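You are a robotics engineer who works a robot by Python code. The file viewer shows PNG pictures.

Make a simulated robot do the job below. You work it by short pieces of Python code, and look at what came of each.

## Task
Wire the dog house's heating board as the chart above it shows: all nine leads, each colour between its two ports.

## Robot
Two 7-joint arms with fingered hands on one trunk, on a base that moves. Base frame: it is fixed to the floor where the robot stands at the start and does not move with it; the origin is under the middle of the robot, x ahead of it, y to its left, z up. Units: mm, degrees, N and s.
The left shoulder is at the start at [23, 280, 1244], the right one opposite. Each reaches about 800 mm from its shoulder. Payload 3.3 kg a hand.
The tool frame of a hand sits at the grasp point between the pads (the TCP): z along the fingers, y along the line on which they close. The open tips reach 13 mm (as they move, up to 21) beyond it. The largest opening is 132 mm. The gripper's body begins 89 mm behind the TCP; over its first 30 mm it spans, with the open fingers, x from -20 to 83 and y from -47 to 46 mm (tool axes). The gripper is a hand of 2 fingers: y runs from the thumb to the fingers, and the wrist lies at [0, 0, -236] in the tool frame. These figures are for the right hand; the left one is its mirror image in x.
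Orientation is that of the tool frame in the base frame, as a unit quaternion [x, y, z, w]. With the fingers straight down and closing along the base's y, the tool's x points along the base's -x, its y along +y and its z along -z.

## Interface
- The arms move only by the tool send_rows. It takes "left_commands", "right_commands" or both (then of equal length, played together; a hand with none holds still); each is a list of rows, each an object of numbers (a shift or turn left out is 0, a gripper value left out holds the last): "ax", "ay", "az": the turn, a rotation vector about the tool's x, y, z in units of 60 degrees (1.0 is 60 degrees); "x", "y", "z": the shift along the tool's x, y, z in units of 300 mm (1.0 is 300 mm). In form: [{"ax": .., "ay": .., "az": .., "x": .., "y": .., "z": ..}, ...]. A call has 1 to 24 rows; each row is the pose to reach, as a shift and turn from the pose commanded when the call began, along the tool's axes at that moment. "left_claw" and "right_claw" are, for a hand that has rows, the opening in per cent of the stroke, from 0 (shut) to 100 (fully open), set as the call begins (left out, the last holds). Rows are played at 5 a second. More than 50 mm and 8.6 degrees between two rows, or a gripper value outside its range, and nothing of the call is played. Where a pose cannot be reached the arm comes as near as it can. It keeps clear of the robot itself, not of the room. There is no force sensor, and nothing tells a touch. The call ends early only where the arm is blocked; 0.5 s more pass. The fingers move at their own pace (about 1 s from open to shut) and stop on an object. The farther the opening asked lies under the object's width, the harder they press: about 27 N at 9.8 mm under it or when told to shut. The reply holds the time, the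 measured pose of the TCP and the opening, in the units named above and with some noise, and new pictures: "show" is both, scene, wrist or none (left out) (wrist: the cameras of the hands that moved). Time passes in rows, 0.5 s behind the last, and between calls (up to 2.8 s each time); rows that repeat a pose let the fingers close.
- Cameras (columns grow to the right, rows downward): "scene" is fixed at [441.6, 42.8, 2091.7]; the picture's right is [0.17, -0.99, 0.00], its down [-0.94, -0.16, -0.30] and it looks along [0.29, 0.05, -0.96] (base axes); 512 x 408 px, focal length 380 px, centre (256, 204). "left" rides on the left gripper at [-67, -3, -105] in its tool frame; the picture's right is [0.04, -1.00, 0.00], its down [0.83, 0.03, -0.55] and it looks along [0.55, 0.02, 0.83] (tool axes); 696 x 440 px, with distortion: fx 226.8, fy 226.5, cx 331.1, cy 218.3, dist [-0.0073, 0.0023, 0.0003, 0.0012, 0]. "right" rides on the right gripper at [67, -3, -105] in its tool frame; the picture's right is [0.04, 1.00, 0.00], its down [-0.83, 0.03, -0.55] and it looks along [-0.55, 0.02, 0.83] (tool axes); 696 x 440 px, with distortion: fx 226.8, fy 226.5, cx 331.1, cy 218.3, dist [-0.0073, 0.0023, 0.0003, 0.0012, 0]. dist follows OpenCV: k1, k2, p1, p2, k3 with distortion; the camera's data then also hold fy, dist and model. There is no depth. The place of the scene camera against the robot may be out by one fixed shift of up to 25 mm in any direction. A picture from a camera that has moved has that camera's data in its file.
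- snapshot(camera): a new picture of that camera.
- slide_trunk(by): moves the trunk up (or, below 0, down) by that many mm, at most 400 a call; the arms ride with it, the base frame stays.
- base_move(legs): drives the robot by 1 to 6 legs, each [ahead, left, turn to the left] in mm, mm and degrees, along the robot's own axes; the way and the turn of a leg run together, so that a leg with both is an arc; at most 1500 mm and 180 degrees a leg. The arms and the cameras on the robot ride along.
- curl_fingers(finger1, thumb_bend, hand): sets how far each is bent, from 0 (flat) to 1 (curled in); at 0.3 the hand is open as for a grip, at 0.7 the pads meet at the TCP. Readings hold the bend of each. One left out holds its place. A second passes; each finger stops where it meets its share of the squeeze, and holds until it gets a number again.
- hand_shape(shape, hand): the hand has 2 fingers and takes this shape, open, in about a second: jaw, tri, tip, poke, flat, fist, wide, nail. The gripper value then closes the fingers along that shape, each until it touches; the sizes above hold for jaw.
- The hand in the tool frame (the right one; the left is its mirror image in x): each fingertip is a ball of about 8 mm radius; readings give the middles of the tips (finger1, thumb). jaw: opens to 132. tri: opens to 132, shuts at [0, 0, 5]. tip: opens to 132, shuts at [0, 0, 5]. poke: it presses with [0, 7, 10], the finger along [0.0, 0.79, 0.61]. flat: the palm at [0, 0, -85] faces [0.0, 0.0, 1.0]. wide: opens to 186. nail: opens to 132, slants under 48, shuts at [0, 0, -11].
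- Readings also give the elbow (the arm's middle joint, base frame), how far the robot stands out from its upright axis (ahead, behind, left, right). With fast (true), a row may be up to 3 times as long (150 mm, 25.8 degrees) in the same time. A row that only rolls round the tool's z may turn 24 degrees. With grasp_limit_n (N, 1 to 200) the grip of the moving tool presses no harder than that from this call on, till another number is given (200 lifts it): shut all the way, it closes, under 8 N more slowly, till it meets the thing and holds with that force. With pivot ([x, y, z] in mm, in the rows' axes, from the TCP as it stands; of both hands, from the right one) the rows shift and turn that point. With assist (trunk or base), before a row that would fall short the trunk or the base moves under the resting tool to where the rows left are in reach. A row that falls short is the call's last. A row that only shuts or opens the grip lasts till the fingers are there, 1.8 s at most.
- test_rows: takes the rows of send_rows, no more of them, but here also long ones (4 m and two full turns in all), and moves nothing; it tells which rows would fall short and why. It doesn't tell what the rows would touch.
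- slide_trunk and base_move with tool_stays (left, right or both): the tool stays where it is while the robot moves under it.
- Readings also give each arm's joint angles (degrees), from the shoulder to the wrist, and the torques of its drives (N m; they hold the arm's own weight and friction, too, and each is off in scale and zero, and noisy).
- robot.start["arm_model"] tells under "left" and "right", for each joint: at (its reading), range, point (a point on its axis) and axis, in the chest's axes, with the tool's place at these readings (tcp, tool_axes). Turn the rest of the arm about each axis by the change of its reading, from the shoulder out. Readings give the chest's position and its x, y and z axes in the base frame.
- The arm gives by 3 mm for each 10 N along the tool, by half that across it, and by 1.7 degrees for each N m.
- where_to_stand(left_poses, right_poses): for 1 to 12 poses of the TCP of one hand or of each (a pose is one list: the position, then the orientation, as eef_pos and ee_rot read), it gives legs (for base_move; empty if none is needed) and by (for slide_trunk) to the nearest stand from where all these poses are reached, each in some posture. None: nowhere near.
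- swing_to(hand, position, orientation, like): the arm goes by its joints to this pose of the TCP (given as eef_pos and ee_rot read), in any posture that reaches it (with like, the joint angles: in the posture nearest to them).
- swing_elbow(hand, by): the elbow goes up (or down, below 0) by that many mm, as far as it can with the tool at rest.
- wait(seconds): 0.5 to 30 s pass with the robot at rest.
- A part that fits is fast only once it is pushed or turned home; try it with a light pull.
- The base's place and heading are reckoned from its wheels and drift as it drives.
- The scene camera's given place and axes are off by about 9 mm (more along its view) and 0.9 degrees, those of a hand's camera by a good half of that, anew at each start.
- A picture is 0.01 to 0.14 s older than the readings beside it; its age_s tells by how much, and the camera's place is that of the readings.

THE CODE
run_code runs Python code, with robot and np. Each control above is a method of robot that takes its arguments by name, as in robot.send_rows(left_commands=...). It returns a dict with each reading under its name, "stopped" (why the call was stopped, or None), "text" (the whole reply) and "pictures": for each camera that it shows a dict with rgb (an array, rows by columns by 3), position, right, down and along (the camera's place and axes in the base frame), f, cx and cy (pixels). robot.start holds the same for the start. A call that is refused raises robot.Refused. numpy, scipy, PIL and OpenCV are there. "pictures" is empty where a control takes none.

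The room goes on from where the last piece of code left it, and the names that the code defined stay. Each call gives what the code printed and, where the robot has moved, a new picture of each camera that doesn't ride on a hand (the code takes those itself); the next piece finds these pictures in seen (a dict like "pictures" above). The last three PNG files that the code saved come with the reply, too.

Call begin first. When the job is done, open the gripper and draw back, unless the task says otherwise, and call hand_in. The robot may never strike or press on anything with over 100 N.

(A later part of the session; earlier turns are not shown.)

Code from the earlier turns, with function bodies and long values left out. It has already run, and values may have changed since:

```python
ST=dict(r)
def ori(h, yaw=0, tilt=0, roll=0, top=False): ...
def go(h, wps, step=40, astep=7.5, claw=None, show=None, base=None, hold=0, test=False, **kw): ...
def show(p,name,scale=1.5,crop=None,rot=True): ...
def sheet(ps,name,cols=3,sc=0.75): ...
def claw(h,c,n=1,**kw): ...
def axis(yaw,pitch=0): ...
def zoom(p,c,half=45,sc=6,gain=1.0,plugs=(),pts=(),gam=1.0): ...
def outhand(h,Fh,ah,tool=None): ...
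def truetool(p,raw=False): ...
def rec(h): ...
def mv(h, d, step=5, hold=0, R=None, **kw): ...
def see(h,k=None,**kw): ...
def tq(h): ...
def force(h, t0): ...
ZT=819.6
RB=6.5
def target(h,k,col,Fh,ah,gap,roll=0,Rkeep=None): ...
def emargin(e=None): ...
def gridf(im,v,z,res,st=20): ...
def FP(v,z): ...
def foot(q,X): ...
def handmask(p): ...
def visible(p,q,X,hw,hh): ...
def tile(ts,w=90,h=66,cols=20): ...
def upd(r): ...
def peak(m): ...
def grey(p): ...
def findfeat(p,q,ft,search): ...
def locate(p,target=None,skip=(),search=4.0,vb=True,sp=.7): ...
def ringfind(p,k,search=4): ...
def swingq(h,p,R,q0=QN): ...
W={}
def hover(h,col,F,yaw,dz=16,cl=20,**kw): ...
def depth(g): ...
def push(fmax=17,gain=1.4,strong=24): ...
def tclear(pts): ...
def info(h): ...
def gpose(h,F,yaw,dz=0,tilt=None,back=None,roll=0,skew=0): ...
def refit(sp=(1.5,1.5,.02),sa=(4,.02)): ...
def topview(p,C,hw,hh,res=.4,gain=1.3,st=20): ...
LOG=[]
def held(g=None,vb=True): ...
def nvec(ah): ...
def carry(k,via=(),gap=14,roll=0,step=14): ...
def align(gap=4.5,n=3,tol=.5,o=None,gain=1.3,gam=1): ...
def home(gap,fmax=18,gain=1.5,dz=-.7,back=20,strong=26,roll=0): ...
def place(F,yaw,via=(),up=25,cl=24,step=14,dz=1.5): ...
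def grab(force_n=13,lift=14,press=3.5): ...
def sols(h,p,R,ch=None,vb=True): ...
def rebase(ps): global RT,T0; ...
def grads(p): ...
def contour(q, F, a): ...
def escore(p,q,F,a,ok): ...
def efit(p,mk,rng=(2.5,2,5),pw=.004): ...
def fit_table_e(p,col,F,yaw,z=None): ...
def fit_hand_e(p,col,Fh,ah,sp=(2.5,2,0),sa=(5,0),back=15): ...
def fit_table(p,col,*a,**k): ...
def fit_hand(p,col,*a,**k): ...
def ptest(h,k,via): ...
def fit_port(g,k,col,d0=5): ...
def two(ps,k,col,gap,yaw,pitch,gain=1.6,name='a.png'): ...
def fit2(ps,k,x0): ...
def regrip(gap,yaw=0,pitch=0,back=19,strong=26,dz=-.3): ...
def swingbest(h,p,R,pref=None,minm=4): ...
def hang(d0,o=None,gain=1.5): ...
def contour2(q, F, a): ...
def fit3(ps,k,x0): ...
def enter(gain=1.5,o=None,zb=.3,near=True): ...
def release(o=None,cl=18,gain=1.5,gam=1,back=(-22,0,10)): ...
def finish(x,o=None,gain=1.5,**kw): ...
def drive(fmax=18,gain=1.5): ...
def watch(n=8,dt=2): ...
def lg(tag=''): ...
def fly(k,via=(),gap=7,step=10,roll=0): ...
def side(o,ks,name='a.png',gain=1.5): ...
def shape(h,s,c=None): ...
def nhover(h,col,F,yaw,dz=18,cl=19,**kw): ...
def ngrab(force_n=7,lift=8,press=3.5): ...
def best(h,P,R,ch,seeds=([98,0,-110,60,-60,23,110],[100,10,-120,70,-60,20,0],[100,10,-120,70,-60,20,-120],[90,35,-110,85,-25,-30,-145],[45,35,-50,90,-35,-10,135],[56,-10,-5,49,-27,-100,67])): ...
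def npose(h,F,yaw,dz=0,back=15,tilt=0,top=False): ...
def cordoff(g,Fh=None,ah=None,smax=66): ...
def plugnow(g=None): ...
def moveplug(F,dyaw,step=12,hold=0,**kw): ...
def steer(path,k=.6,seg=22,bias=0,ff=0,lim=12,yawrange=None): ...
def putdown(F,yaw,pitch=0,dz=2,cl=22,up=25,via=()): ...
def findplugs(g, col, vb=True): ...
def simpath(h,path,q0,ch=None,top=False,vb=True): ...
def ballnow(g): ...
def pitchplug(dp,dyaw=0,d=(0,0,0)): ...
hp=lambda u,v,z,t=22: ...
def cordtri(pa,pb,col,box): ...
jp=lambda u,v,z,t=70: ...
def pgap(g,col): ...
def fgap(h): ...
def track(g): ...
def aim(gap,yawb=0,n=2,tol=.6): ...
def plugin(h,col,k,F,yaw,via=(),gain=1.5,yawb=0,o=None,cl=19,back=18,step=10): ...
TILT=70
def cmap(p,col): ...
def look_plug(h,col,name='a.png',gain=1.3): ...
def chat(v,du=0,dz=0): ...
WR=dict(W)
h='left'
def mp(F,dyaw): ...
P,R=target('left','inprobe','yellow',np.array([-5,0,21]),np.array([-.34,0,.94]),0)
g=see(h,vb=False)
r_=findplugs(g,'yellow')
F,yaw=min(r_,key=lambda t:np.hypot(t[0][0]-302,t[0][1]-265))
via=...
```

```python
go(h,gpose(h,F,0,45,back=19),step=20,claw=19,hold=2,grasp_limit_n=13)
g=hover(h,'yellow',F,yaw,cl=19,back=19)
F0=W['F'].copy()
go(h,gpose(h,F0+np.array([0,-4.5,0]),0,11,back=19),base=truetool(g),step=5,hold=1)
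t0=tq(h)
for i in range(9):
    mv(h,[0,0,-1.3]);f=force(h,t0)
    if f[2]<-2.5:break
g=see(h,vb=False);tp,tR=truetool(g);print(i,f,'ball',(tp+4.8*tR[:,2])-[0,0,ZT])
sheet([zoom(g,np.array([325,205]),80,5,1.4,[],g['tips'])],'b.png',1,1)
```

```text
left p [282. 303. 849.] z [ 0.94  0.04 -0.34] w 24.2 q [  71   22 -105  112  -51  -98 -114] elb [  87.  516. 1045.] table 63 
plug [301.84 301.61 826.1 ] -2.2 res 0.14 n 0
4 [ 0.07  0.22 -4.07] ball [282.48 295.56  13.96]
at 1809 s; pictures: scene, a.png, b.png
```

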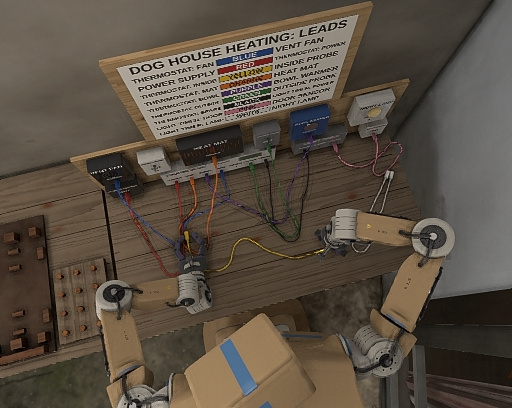

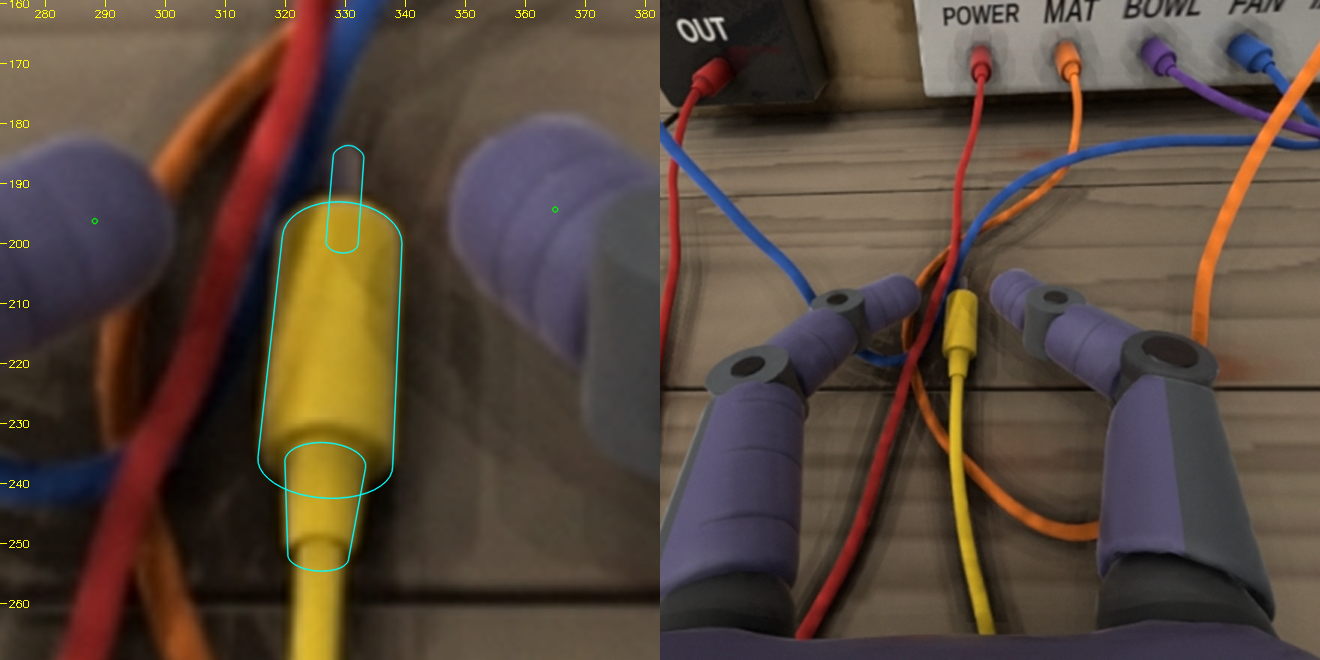

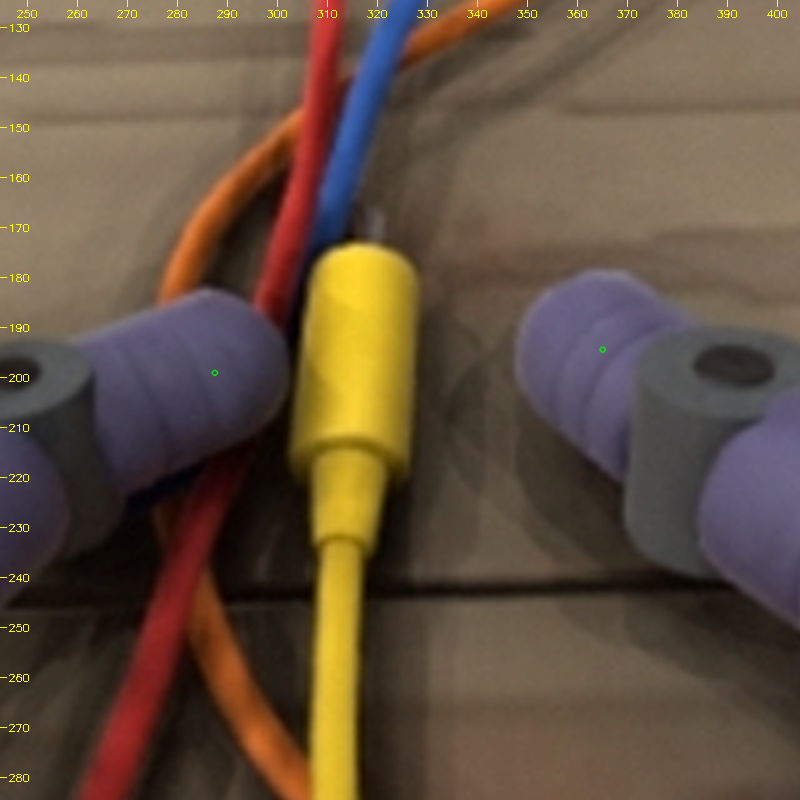

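```python
ims=[]
for d in ([0,0,2],[0,-9,-.5],[0,-9,-3],[0,-10,-1.5],[0,-9,0]):
    mv(h,d,step=3,hold=1);g=see(h,vb=False);tp,tR=truetool(g);print(force(h,t0),(tp+4.8*tR[:,2])-[0,0,ZT]);ims.append(zoom(g,np.array([325,205]),80,3,1.4))
sheet(ims,'a.png',3,1)
W['F']=F0+np.array([0,-35,0]);g=look_plug(h,'yellow','b.png')
```

```text
[-1.16  1.43 -1.52] [282.99 295.6   14.12]
[ 0.26 -0.54 -0.66] [282.49 288.14  14.73]
[ 2.02 -1.03 -1.96] [282.71 277.34  11.72]
[ 2.08 -3.59 -4.76] [281.72 267.96   9.8 ]
[-0.06 -2.68 -3.06] [282.1  260.2   10.77]
plug [297.79 261.27 826.1 ] -17.0 res 0.12 n 0
at 1814 s; pictures: scene, a.png, b.png
```

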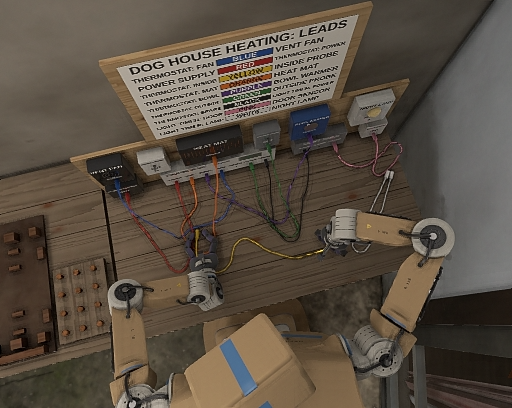

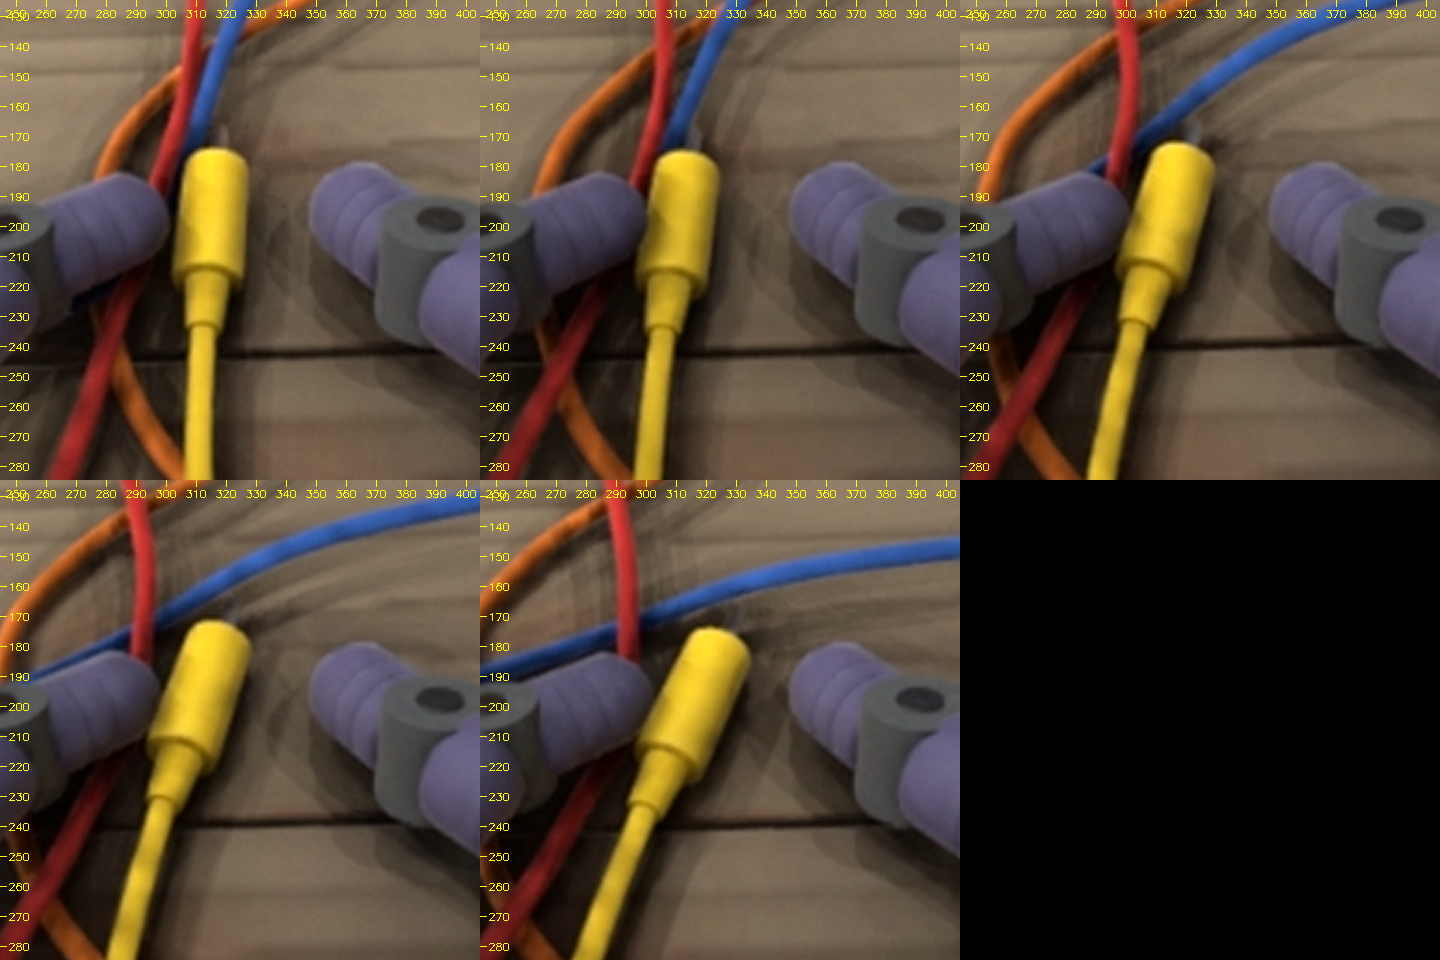

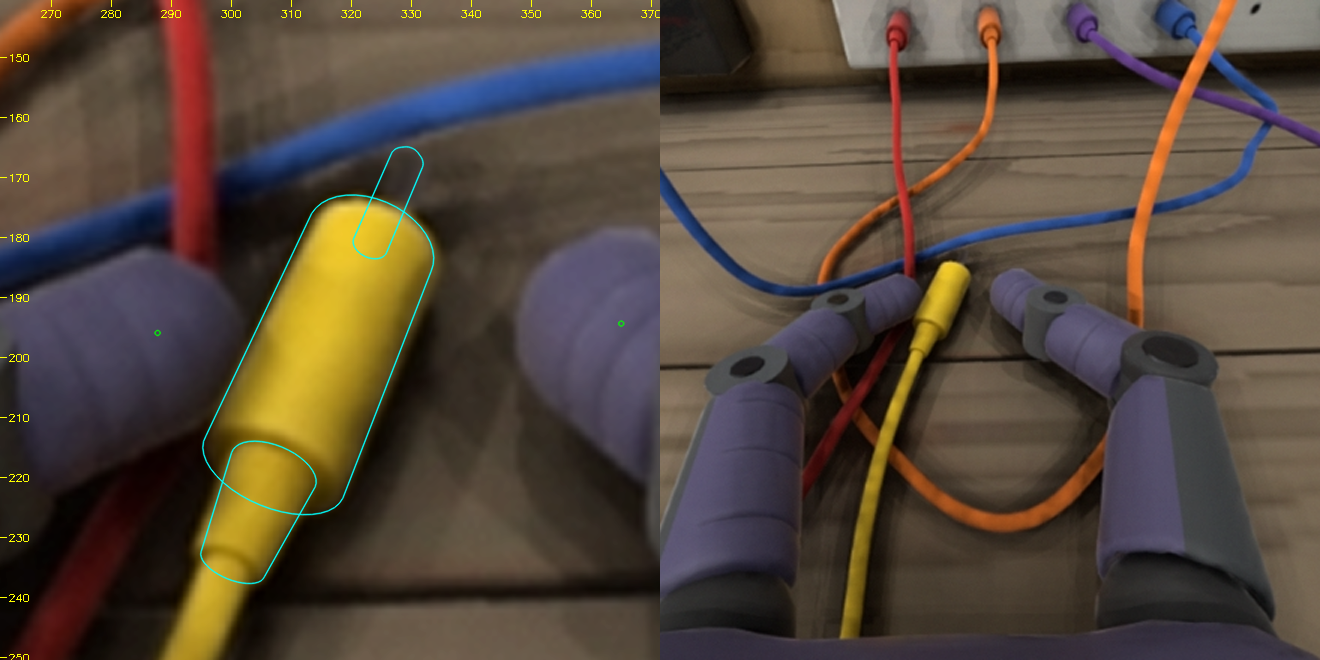

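```python
mv(h,[0,0,7],step=3,hold=1);upd(robot.wait(seconds=2))
g=look_plug(h,'yellow','b.png');tp,tR=truetool(g);print(force(h,t0),(tp+4.8*tR[:,2])-[0,0,ZT])
```

```text
plug [298.42 262.62 826.1 ] -17.1 res 0.13 n 0
[ 0.68 -0.76 -0.  ] [282.56 259.04  16.41]
at 1817 s; pictures: scene, b.png
```

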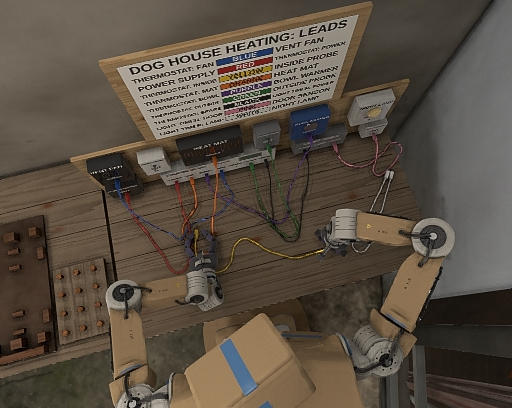

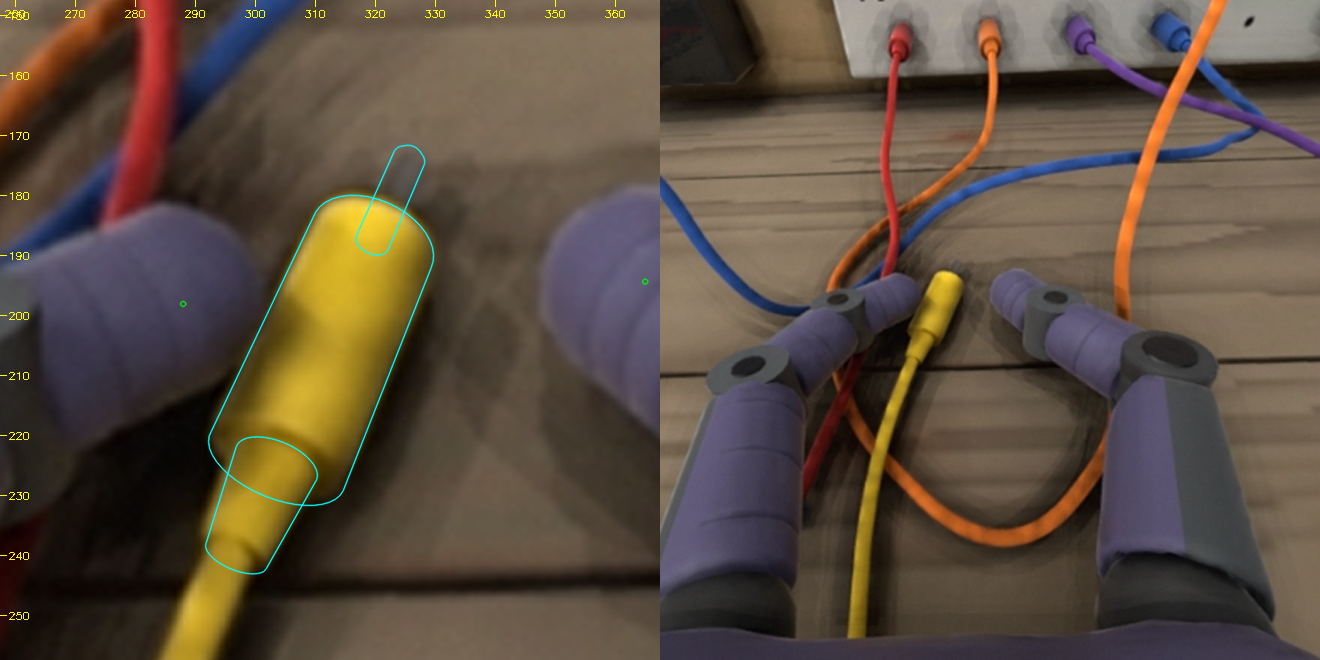

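```python
F1=W['F']+np.array([0,-4,0])
go(h,gpose(h,F1,-15,7,back=18),base=truetool(W['g']),step=3,astep=4,hold=1)
mv(h,[-3,-11,-1.5],step=3,hold=1)
W['F']=W['F']+np.array([-2,-11,0]);W['kw']=dict(back=18);g=look_plug(h,'yellow','a.png')
go(h,gpose(h,W['F']+np.array([0,-2,0]),W['yaw'],3,back=18),base=truetool(g),step=3,astep=4,hold=1)
t0=tq(h)
for i in range(6):
    mv(h,[0,0,-1.3]);f=force(h,t0)
    if f[2]<-3.5:break
g=look_plug(h,'yellow','b.png');tp,tR=truetool(g);print(i,f,(tp+4.8*tR[:,2])-[0,0,ZT]);info(h)
```

```text
plug [298.72 262.05 826.1 ] -14.6 res 0.13 n 0
plug [299.01 265.26 826.1 ] -14.4 res 0.12 n 0
2 [-1.24 -0.59 -3.65] [280.46 263.66   7.99]
left p [276. 265. 829.] z [ 0.91 -0.24 -0.35] w 25.0 q [  94   -3 -146  111  -54  -85  -71] elb [ 118.  402. 1141.] table 46
at 1823 s; pictures: scene, a.png, b.png
```

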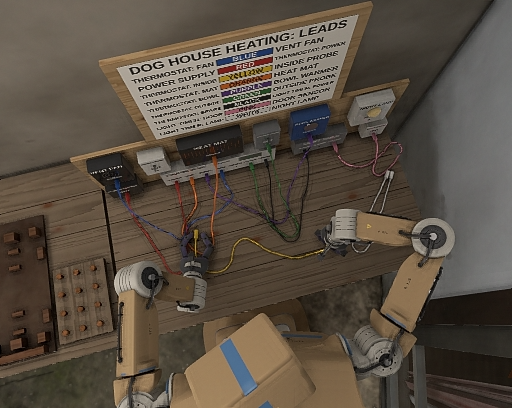

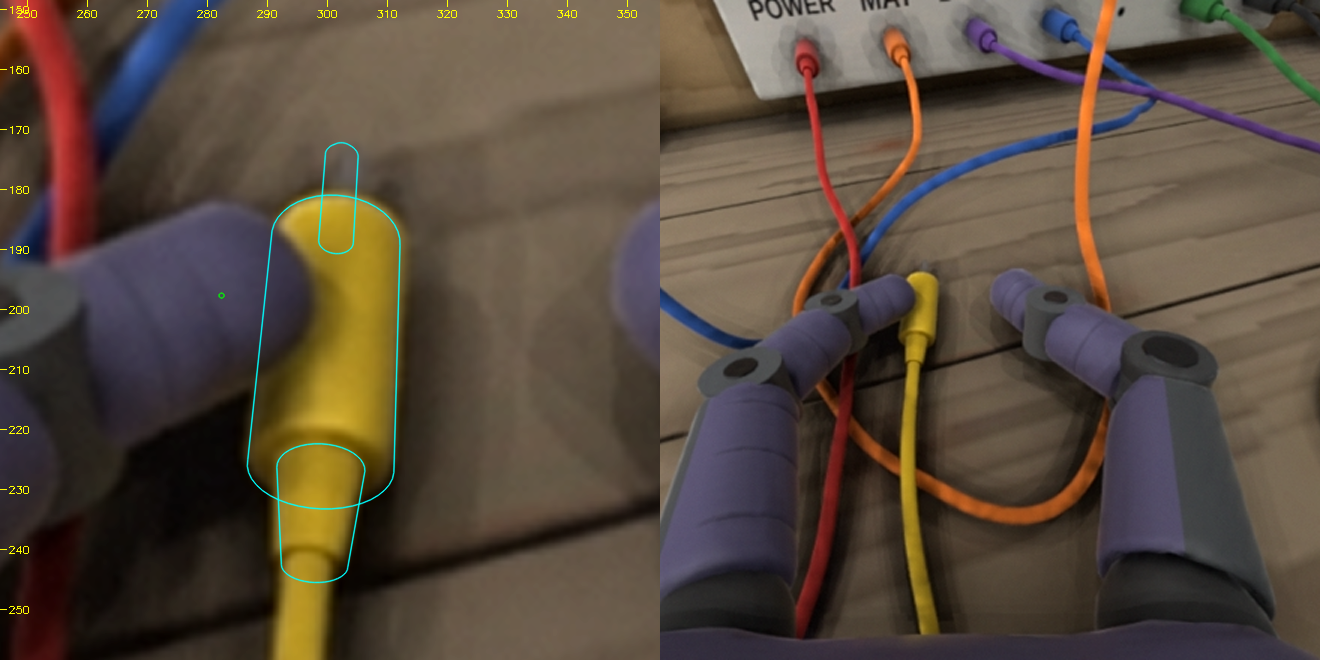

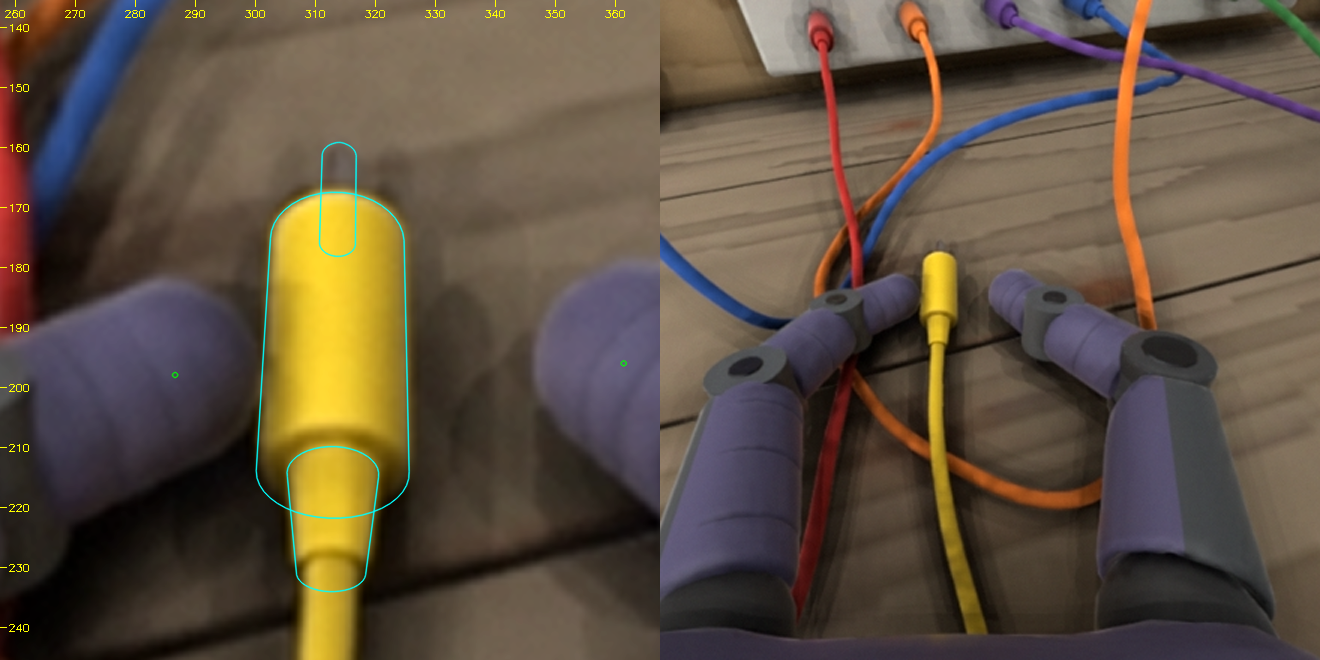

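```python
def grab2(t0,force_n=10,lift=8):
    h,col,kw=W['h'],W['col'],W['kw'];LOG.clear()
    i0=zoom(W['g'],np.array([325,205]),50,6,1.4)
    claw(h,0,2,grasp_limit_n=force_n);upd(robot.wait(seconds=1.0))
    g=see(h,vb=False);tp,tR=truetool(g);hb=(tp+4.8*tR[:,2])[2]-ZT
    hb0=(lambda P,R:(P+4.8*R[:,2])[2]-ZT)(*gpose(h,W['F'],W['yaw'],0,**kw))
    z=ZT+RB if g['n']>12 else ZT+hb-hb0+RB
    F,yaw,e=fit_table(g,col,W['F'],W['yaw'],z);W.update(Fh=tR.T@(F-tp),ah=tR.T@axis(yaw),g1=g,F=F,yaw=yaw)
    print('held',W['Fh'],W['ah'],'w',ST[h+'_width'],'ball',round(hb,2),'res %.2f'%e,force(h,t0))
    i1=zoom(g,np.array([325,205]),50,6,1.4,[(F,axis(yaw),col)])
    mv(h,[0,0,lift+1],hold=1);g=see(h,vb=False);W['g']=g
    F1,a1,x=held()
    if abs(x[0])<2.5 and abs(x[1])<2.5 and abs(x[3])<8:W.update(Fh=F1,ah=a1)
    sheet([i0,i1,zoom(g,np.array([325,205]),50,6,1.4,[(*outhand(None,W['Fh'],W['ah'],truetool(g)),col)])],'a.png',3,1)
mv(h,[0,2,0]);mv(h,[0,0,-.8]);print(force(h,t0))
grab2(t0);g0=pgap(W['g'],'yellow');print(g0,cordoff(W['g']))
```

```text
[ 1.8   0.33 -9.03]
held [-4.   -0.72 22.54] [-0.34 -0.04  0.94] w 3.7 ball 8.3 res 0.12 [ 0.48  2.51 -8.66]
  held t=1828 w=3.7 [ 0.04  0.43 -0.52] [[0.1, 11.1, 5.9], [0.1, -11.0, 6.0]]
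16.80415153503418 0.6594742378381667
at 1828 s; pictures: scene, a.png
```

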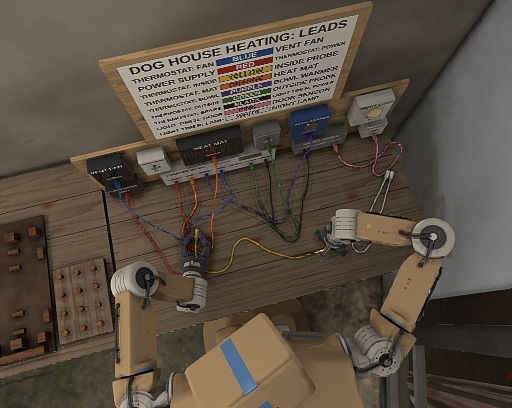

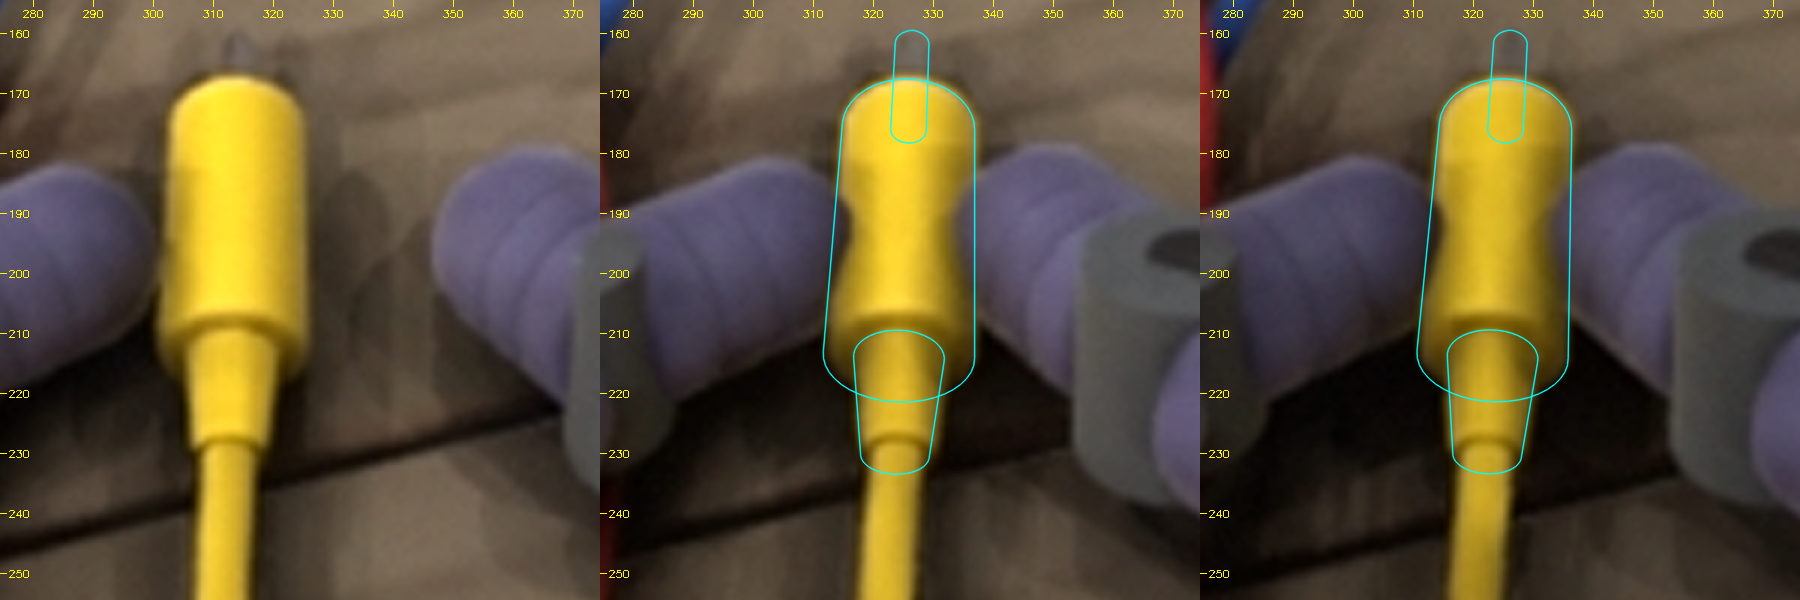

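```python
r=go(h,((280,268,885),ori(h,-10,TILT,top=True)),step=10,astep=4);g=see(h,vb=False);print(track(g),'gap %.1f'%pgap(g,'yellow'),'cord %.0f'%cordoff(g),ST['left_width'])
WL=dict(W);W.clear();W.update(WR);W['g']=rec('right');held()
steer([(155,-115,40),(168,-65,42)],ff=3,lim=8,seg=25)
WR=dict(W);W.clear();W.update(WL)
g=see(h,vb=False);print(track(g),'gap %.1f'%pgap(g,'yellow'),'cord %.0f'%cordoff(g),ST['left_width'])
```

```text
[0.85 0.31 0.62] gap 16.6 cord 2 3.3
  held t=1829 w=7.2 [-0.55  0.11 -0.23] [[-0.4, 11.9, -11.4], [0.8, -14.5, -11.0]]
[ 141. -151.  857.] yaw -62 cord 7 w 7.2 [-0.6  0.1 -0.1]
[ 149. -133.  862.] yaw -64 cord -8 w 7.2 [ 0.1 -0.  -0.1]
[ 154. -116.  867.] yaw -56 cord -8 w 7.2 [-0.   0.  -0.1]
[160. -98. 865.] yaw -48 cord -8 w 7.2 [-0.   0.1  0.2]
[163. -82. 868.] yaw -40 cord -7 w 7.2 [ 0.  -0.  -0.1]
[170. -64. 870.] yaw -32 cord -6 w 7.2 [0.4 0.5 1.7]
right p [157. -55. 861.] z [ 0.01  0.   -1.  ] w 7.2 q [ 114   25 -118  111  -66   12  116] elb [  71. -228. 1238.] table 232 wall 315
[-0.04  0.02  0.08] gap 16.6 cord 3 3.3
at 1835 s; pictures: scene
```

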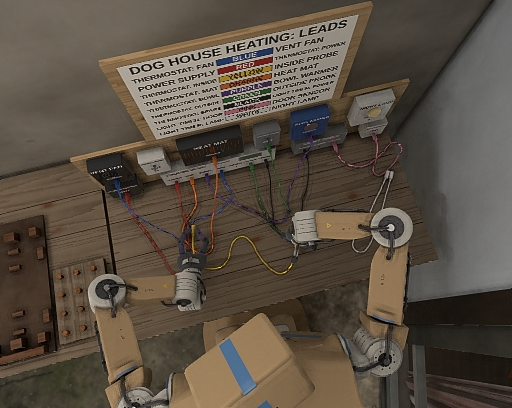

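```python
for wp in [((325,285,945),ori(h,0,TILT,top=True)),((385,318,986),ori(h,5,TILT,top=True))]:
    r=go(h,wp,step=10,astep=4);g=see(h,vb=False);print(track(g),'gap %.1f/%.1f'%(pgap(g,'yellow'),g0),'cord %.0f'%cordoff(g),ST['left_width'])
    assert not r.get('stopped')
fly('inprobe');aim(6,0);print(pgap(W['g'],'yellow'),g0,cordoff(W['g']))
x=enter(1.2);print(x)
```

```text
[ 0.18 -0.39 -0.89] gap 16.6/16.8 cord 3 3.5
[-0.63  0.19  1.03] gap 16.5/16.8 cord -0 3.5
left p [433. 329. 990.] z [ 0.94  0.03 -0.34] w 3.6 q [  89   28  -92   97  -40  -66 -140] elb [  99.  545. 1134.] table 204 
 arrived [-0.41 -0.3  -1.46] gap px 15.6
 aim [-8.19  0.67  0.95] [-1.31  0.09] 16
 aim [-5.9   0.52 -0.47] [-0.53  0.04] 16
 aim [-5.94 -2.24 -0.19] [-0.23 -0.03] 16
15.559799194335938 16.80415153503418 -3.4439631536756363
 near [-1.19 -0.55 -0.29]
 f [-0.64  0.42  0.28] hand [ 1.66 -0.32 -0.2 ] plug [ 1.41 -0.42  0.08] slip -0.2 yaw -0.2 lost 0.4
 f [-1.07  0.54  1.09] hand [ 2.93 -0.14 -1.01] plug [ 2.54 -0.37 -0.73] slip -0.4 yaw -0.5 lost 1.5
 f [ 4.7   0.25 -0.42] hand [ 4.65 -0.05  0.05] plug [ 3.47 -0.54  0.32] slip -1.2 yaw -1.0 lost 2.7
 f [3.98 0.66 0.36] hand [ 5.77 -0.04 -0.13] plug [ 4.33 -0.52  0.15] slip -1.4 yaw -1.0 lost 4.1
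 f [ 5.35  0.63 -0.11] hand [ 8.32 -0.38 -0.24] plug [ 6.95 -0.46  0.04] slip -1.4 yaw -0.4 lost 3.7
hang gap,yaw,pitch [ 6.41 -0.89  1.94 -0.01 -0.07] -3.04
[ 6.41 -0.89  1.94 -0.01 -0.07]
at 1849 s; pictures: scene, c.png, b.png
```

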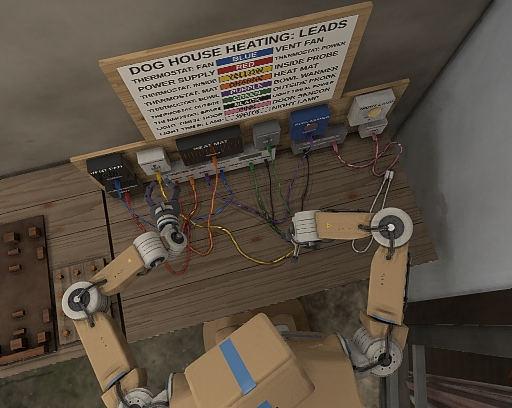

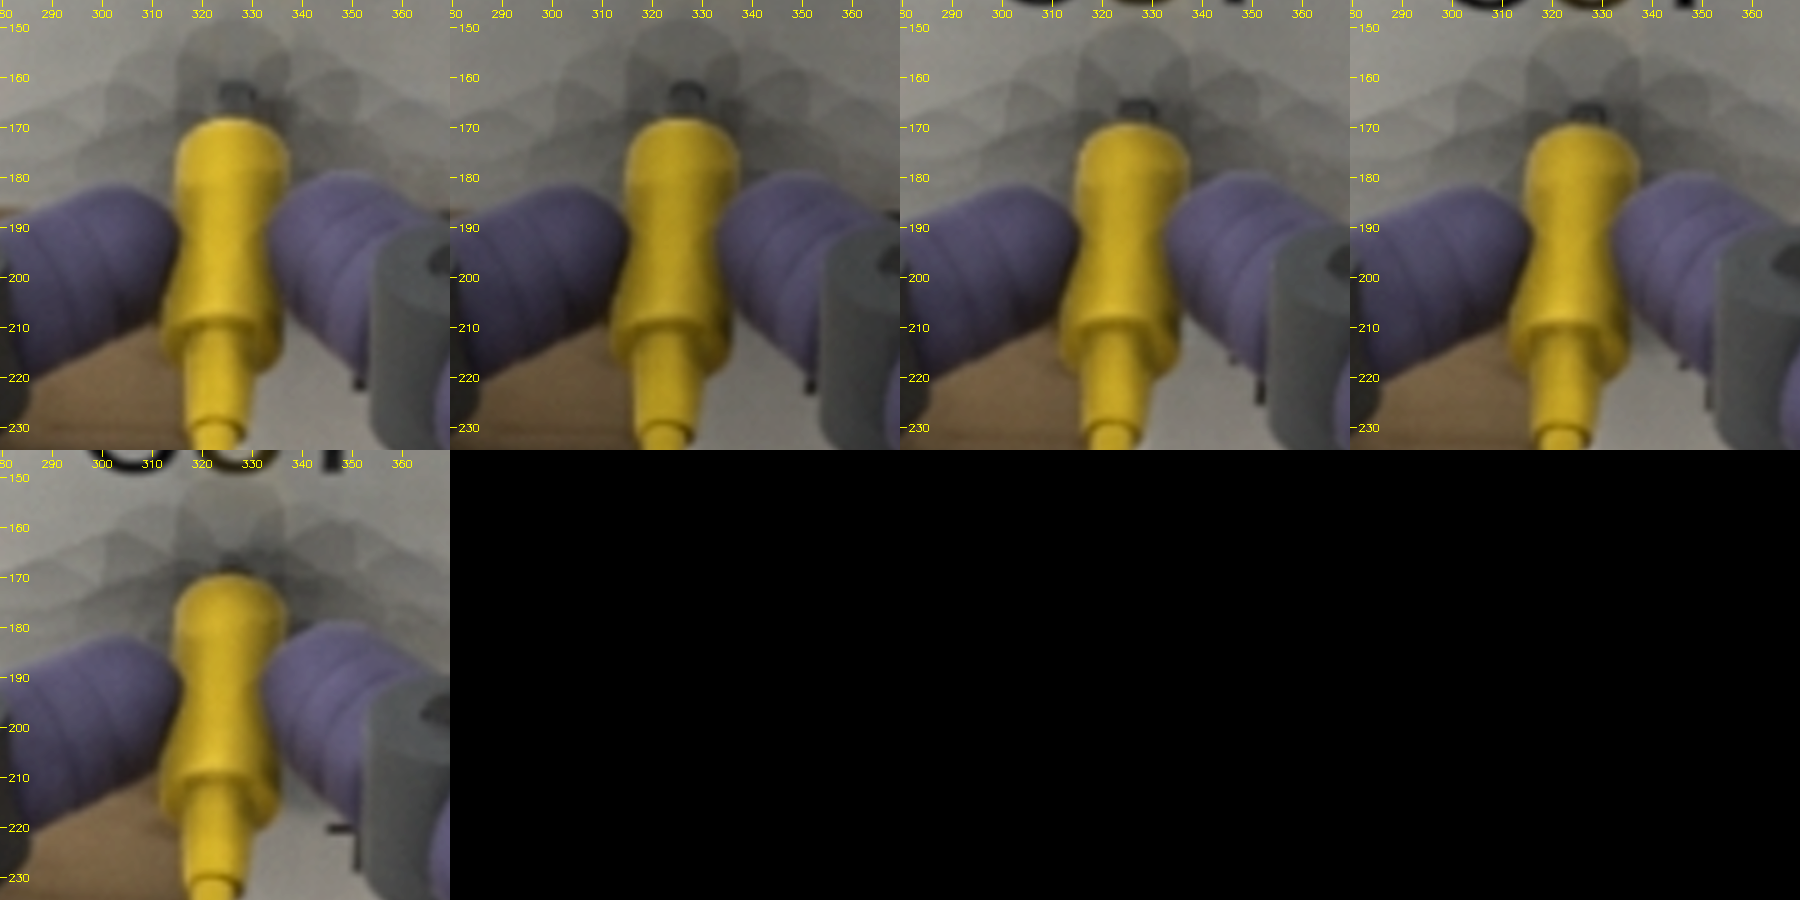

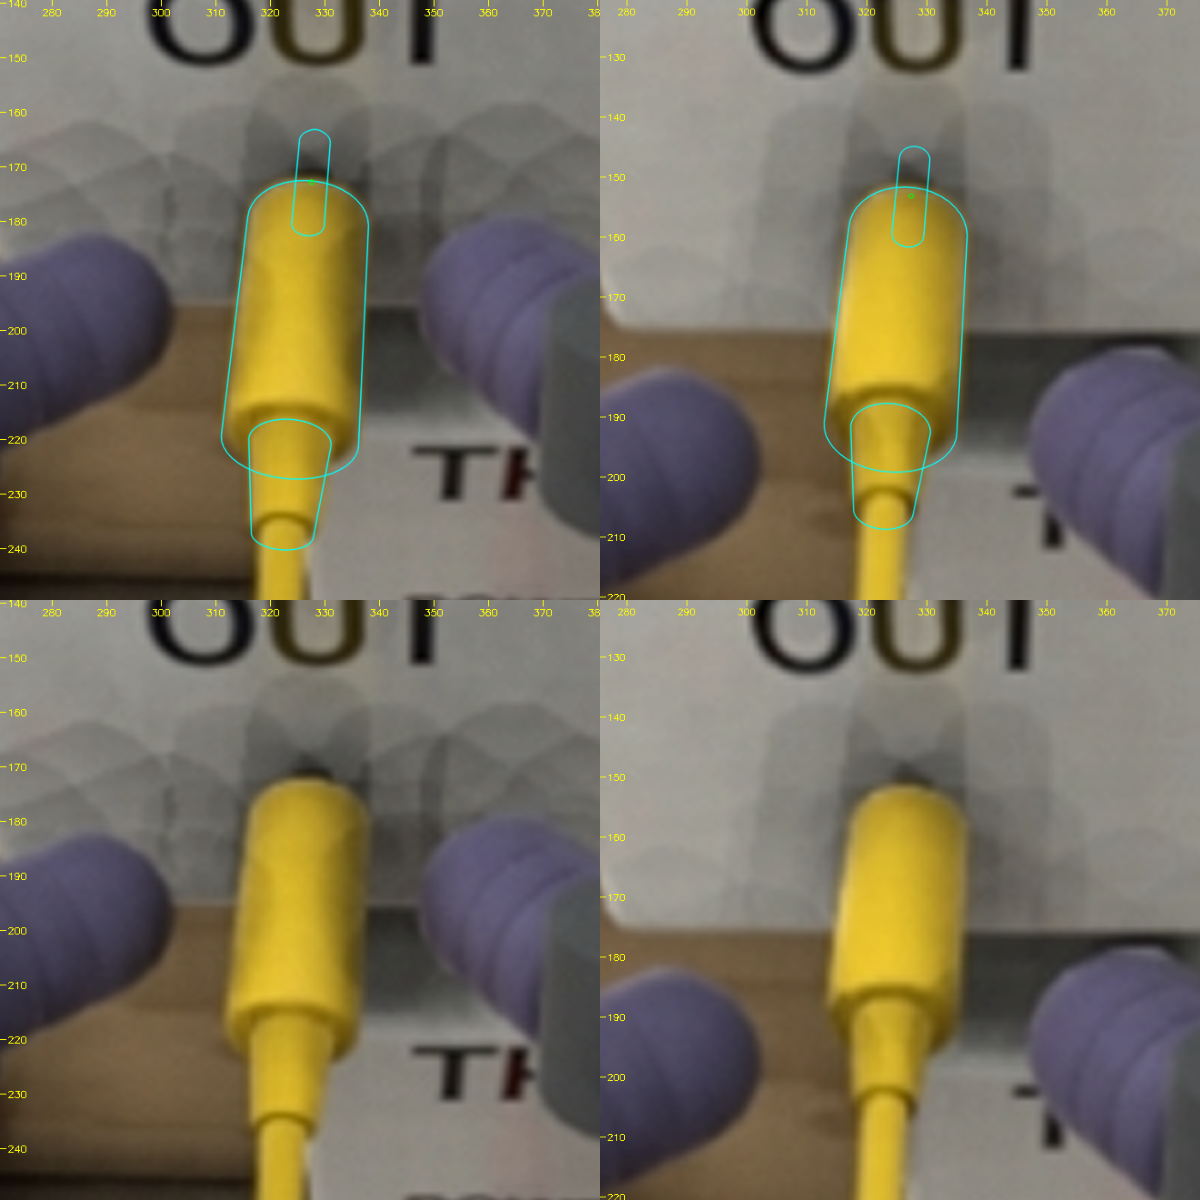

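```python
ok=finish(x,None,1.3,back=20,tilt=66);print(ok)
```

```text
regrip off [ 0.22  0.13 -0.46] 11
closed [-2.12 -0.03  0.24] 8.8
 f [ 6.39 -1.13  0.21] hand [-5.67 -0.51  0.  ] plug gap 6.1 slip -0.5
 f [11.74 -1.65  0.31] hand [-3.59 -0.78 -0.21] plug gap 4.5 slip -1.0
 f [ 9.5  -1.73  0.59] hand [-0.91 -1.03 -0.38] plug gap 2.0 slip -1.1
 f [10.41 -0.65  2.63] hand [ 1.21 -0.94  0.29] plug gap 0.5 slip -1.7
 f [17.49 -1.31  3.09] hand [ 1.6  -0.99  0.06] plug gap 0.3 slip -1.9
 f [24.33  0.38  3.7 ] hand [ 2.16 -1.   -0.02] plug gap 0.2 slip -2.4
unloaded 8.4 [9.27 0.68 4.49]
hang gap,yaw,pitch [ 0.64 -0.25 -1.63 -0.07 -0.06] -2.91
True
at 1859 s; pictures: scene, a.png, b.png
```

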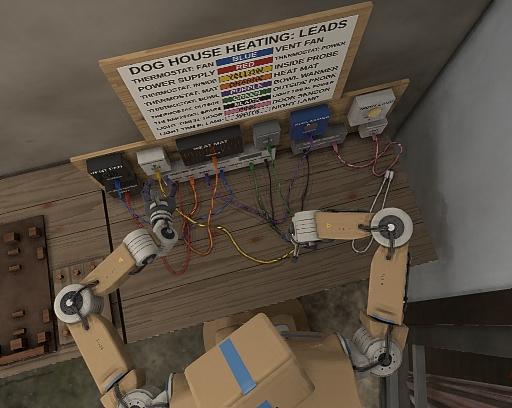

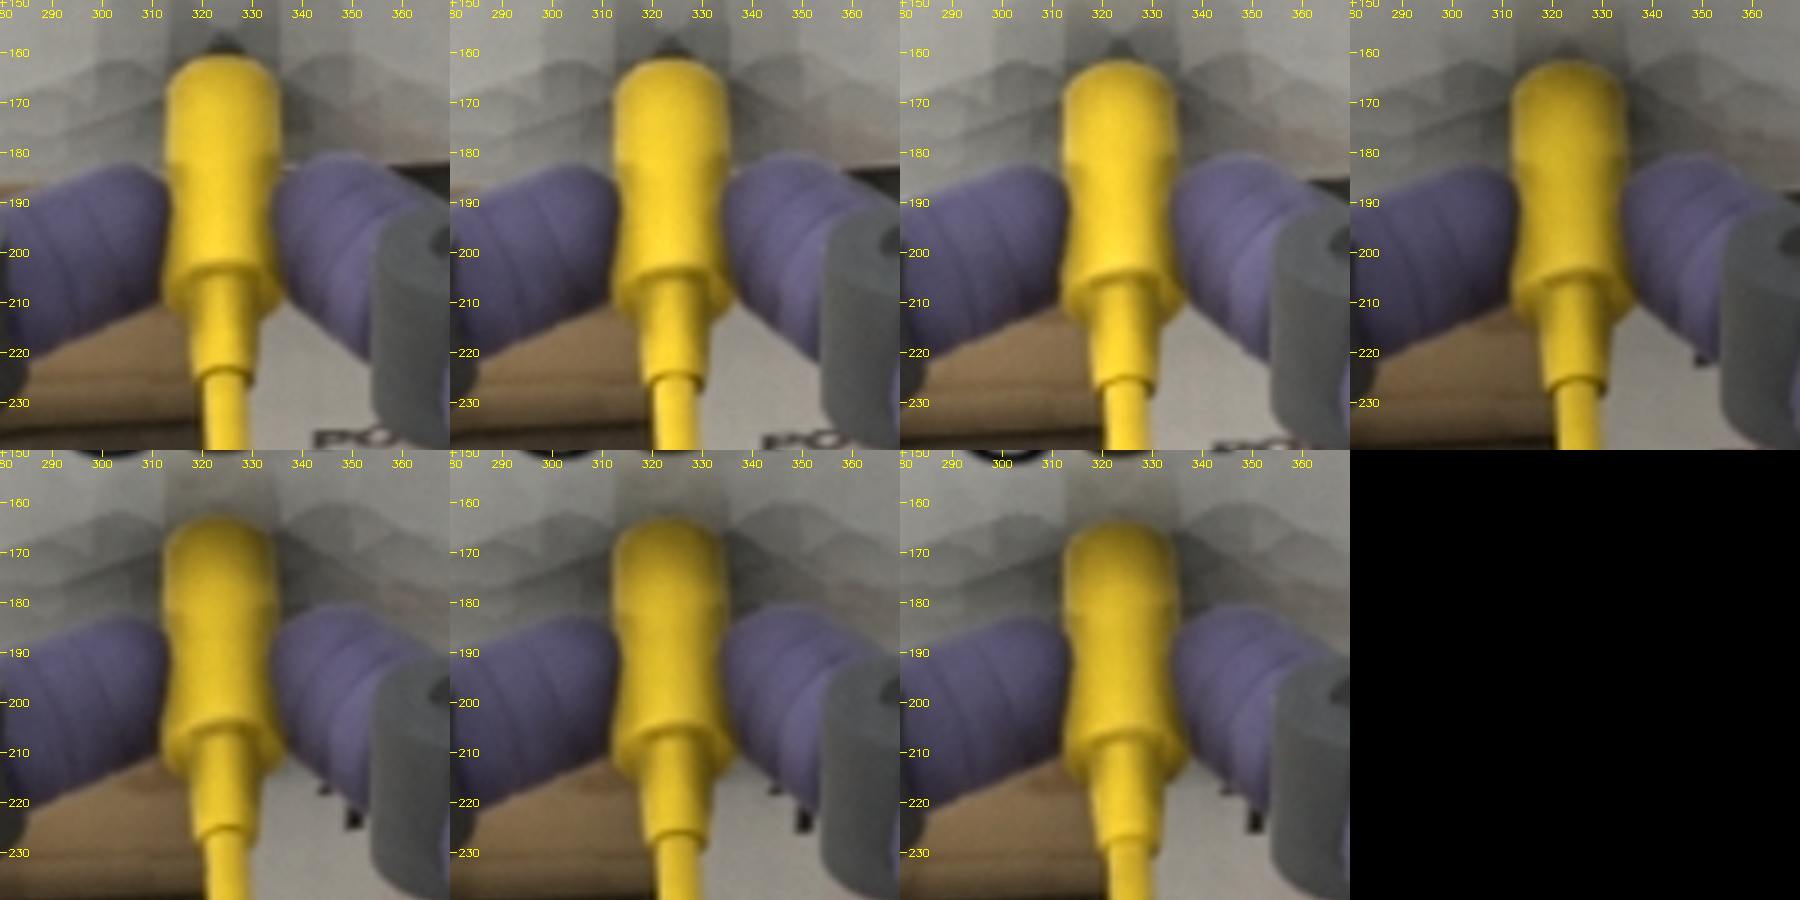

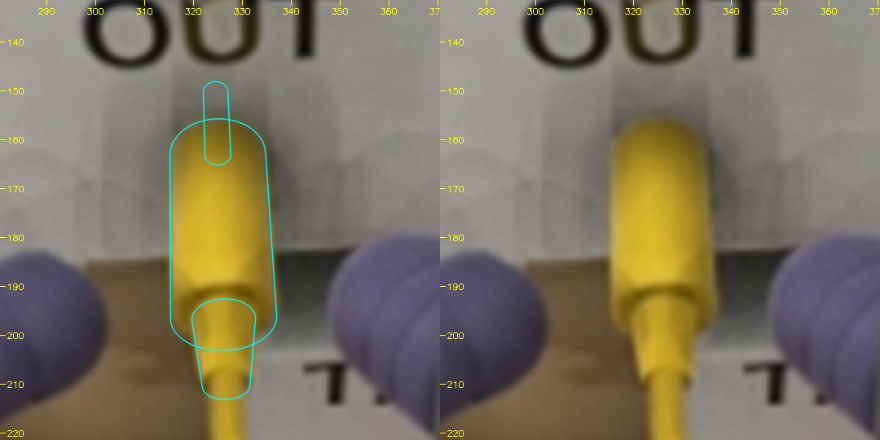

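```python
mv(h,[-35,0,45],step=15);mv(h,[-70,0,0],step=20)
swingq(h,(290,300,1010),ori(h,-50,35,top=True),[120,20,-115,100,-65,0,-130])
o=see(h,vb=False);show(o,'a.png',2,rot=False)
W.clear();W.update(WR);h='right';W['g']=rec(h);held();print(plugnow(),cordoff(W['g']));show(W['g'],'b.png',1.6,rot=False)
```

```text
plan [ 122.   39. -110.  104.  -49.   10. -156.] 0.0 [  49.  592. 1267.] 16
left p [ 289.  301. 1010.] z [ 0.37 -0.44 -0.82] w 24.3 q [ 120   39 -106  104  -52    9 -156] elb [  51.  597. 1261.] table 319 
  held t=1864 w=7.0 [-0.11 -0.   -0.43] [[-0.4, 11.9, -11.4], [-0.4, -13.3, -11.2]]
(array([169.15, -63.07, 869.13]), np.float64(-31.679568490869073)) 38.78522633387652
at 1864 s; pictures: scene, a.png, b.png
```

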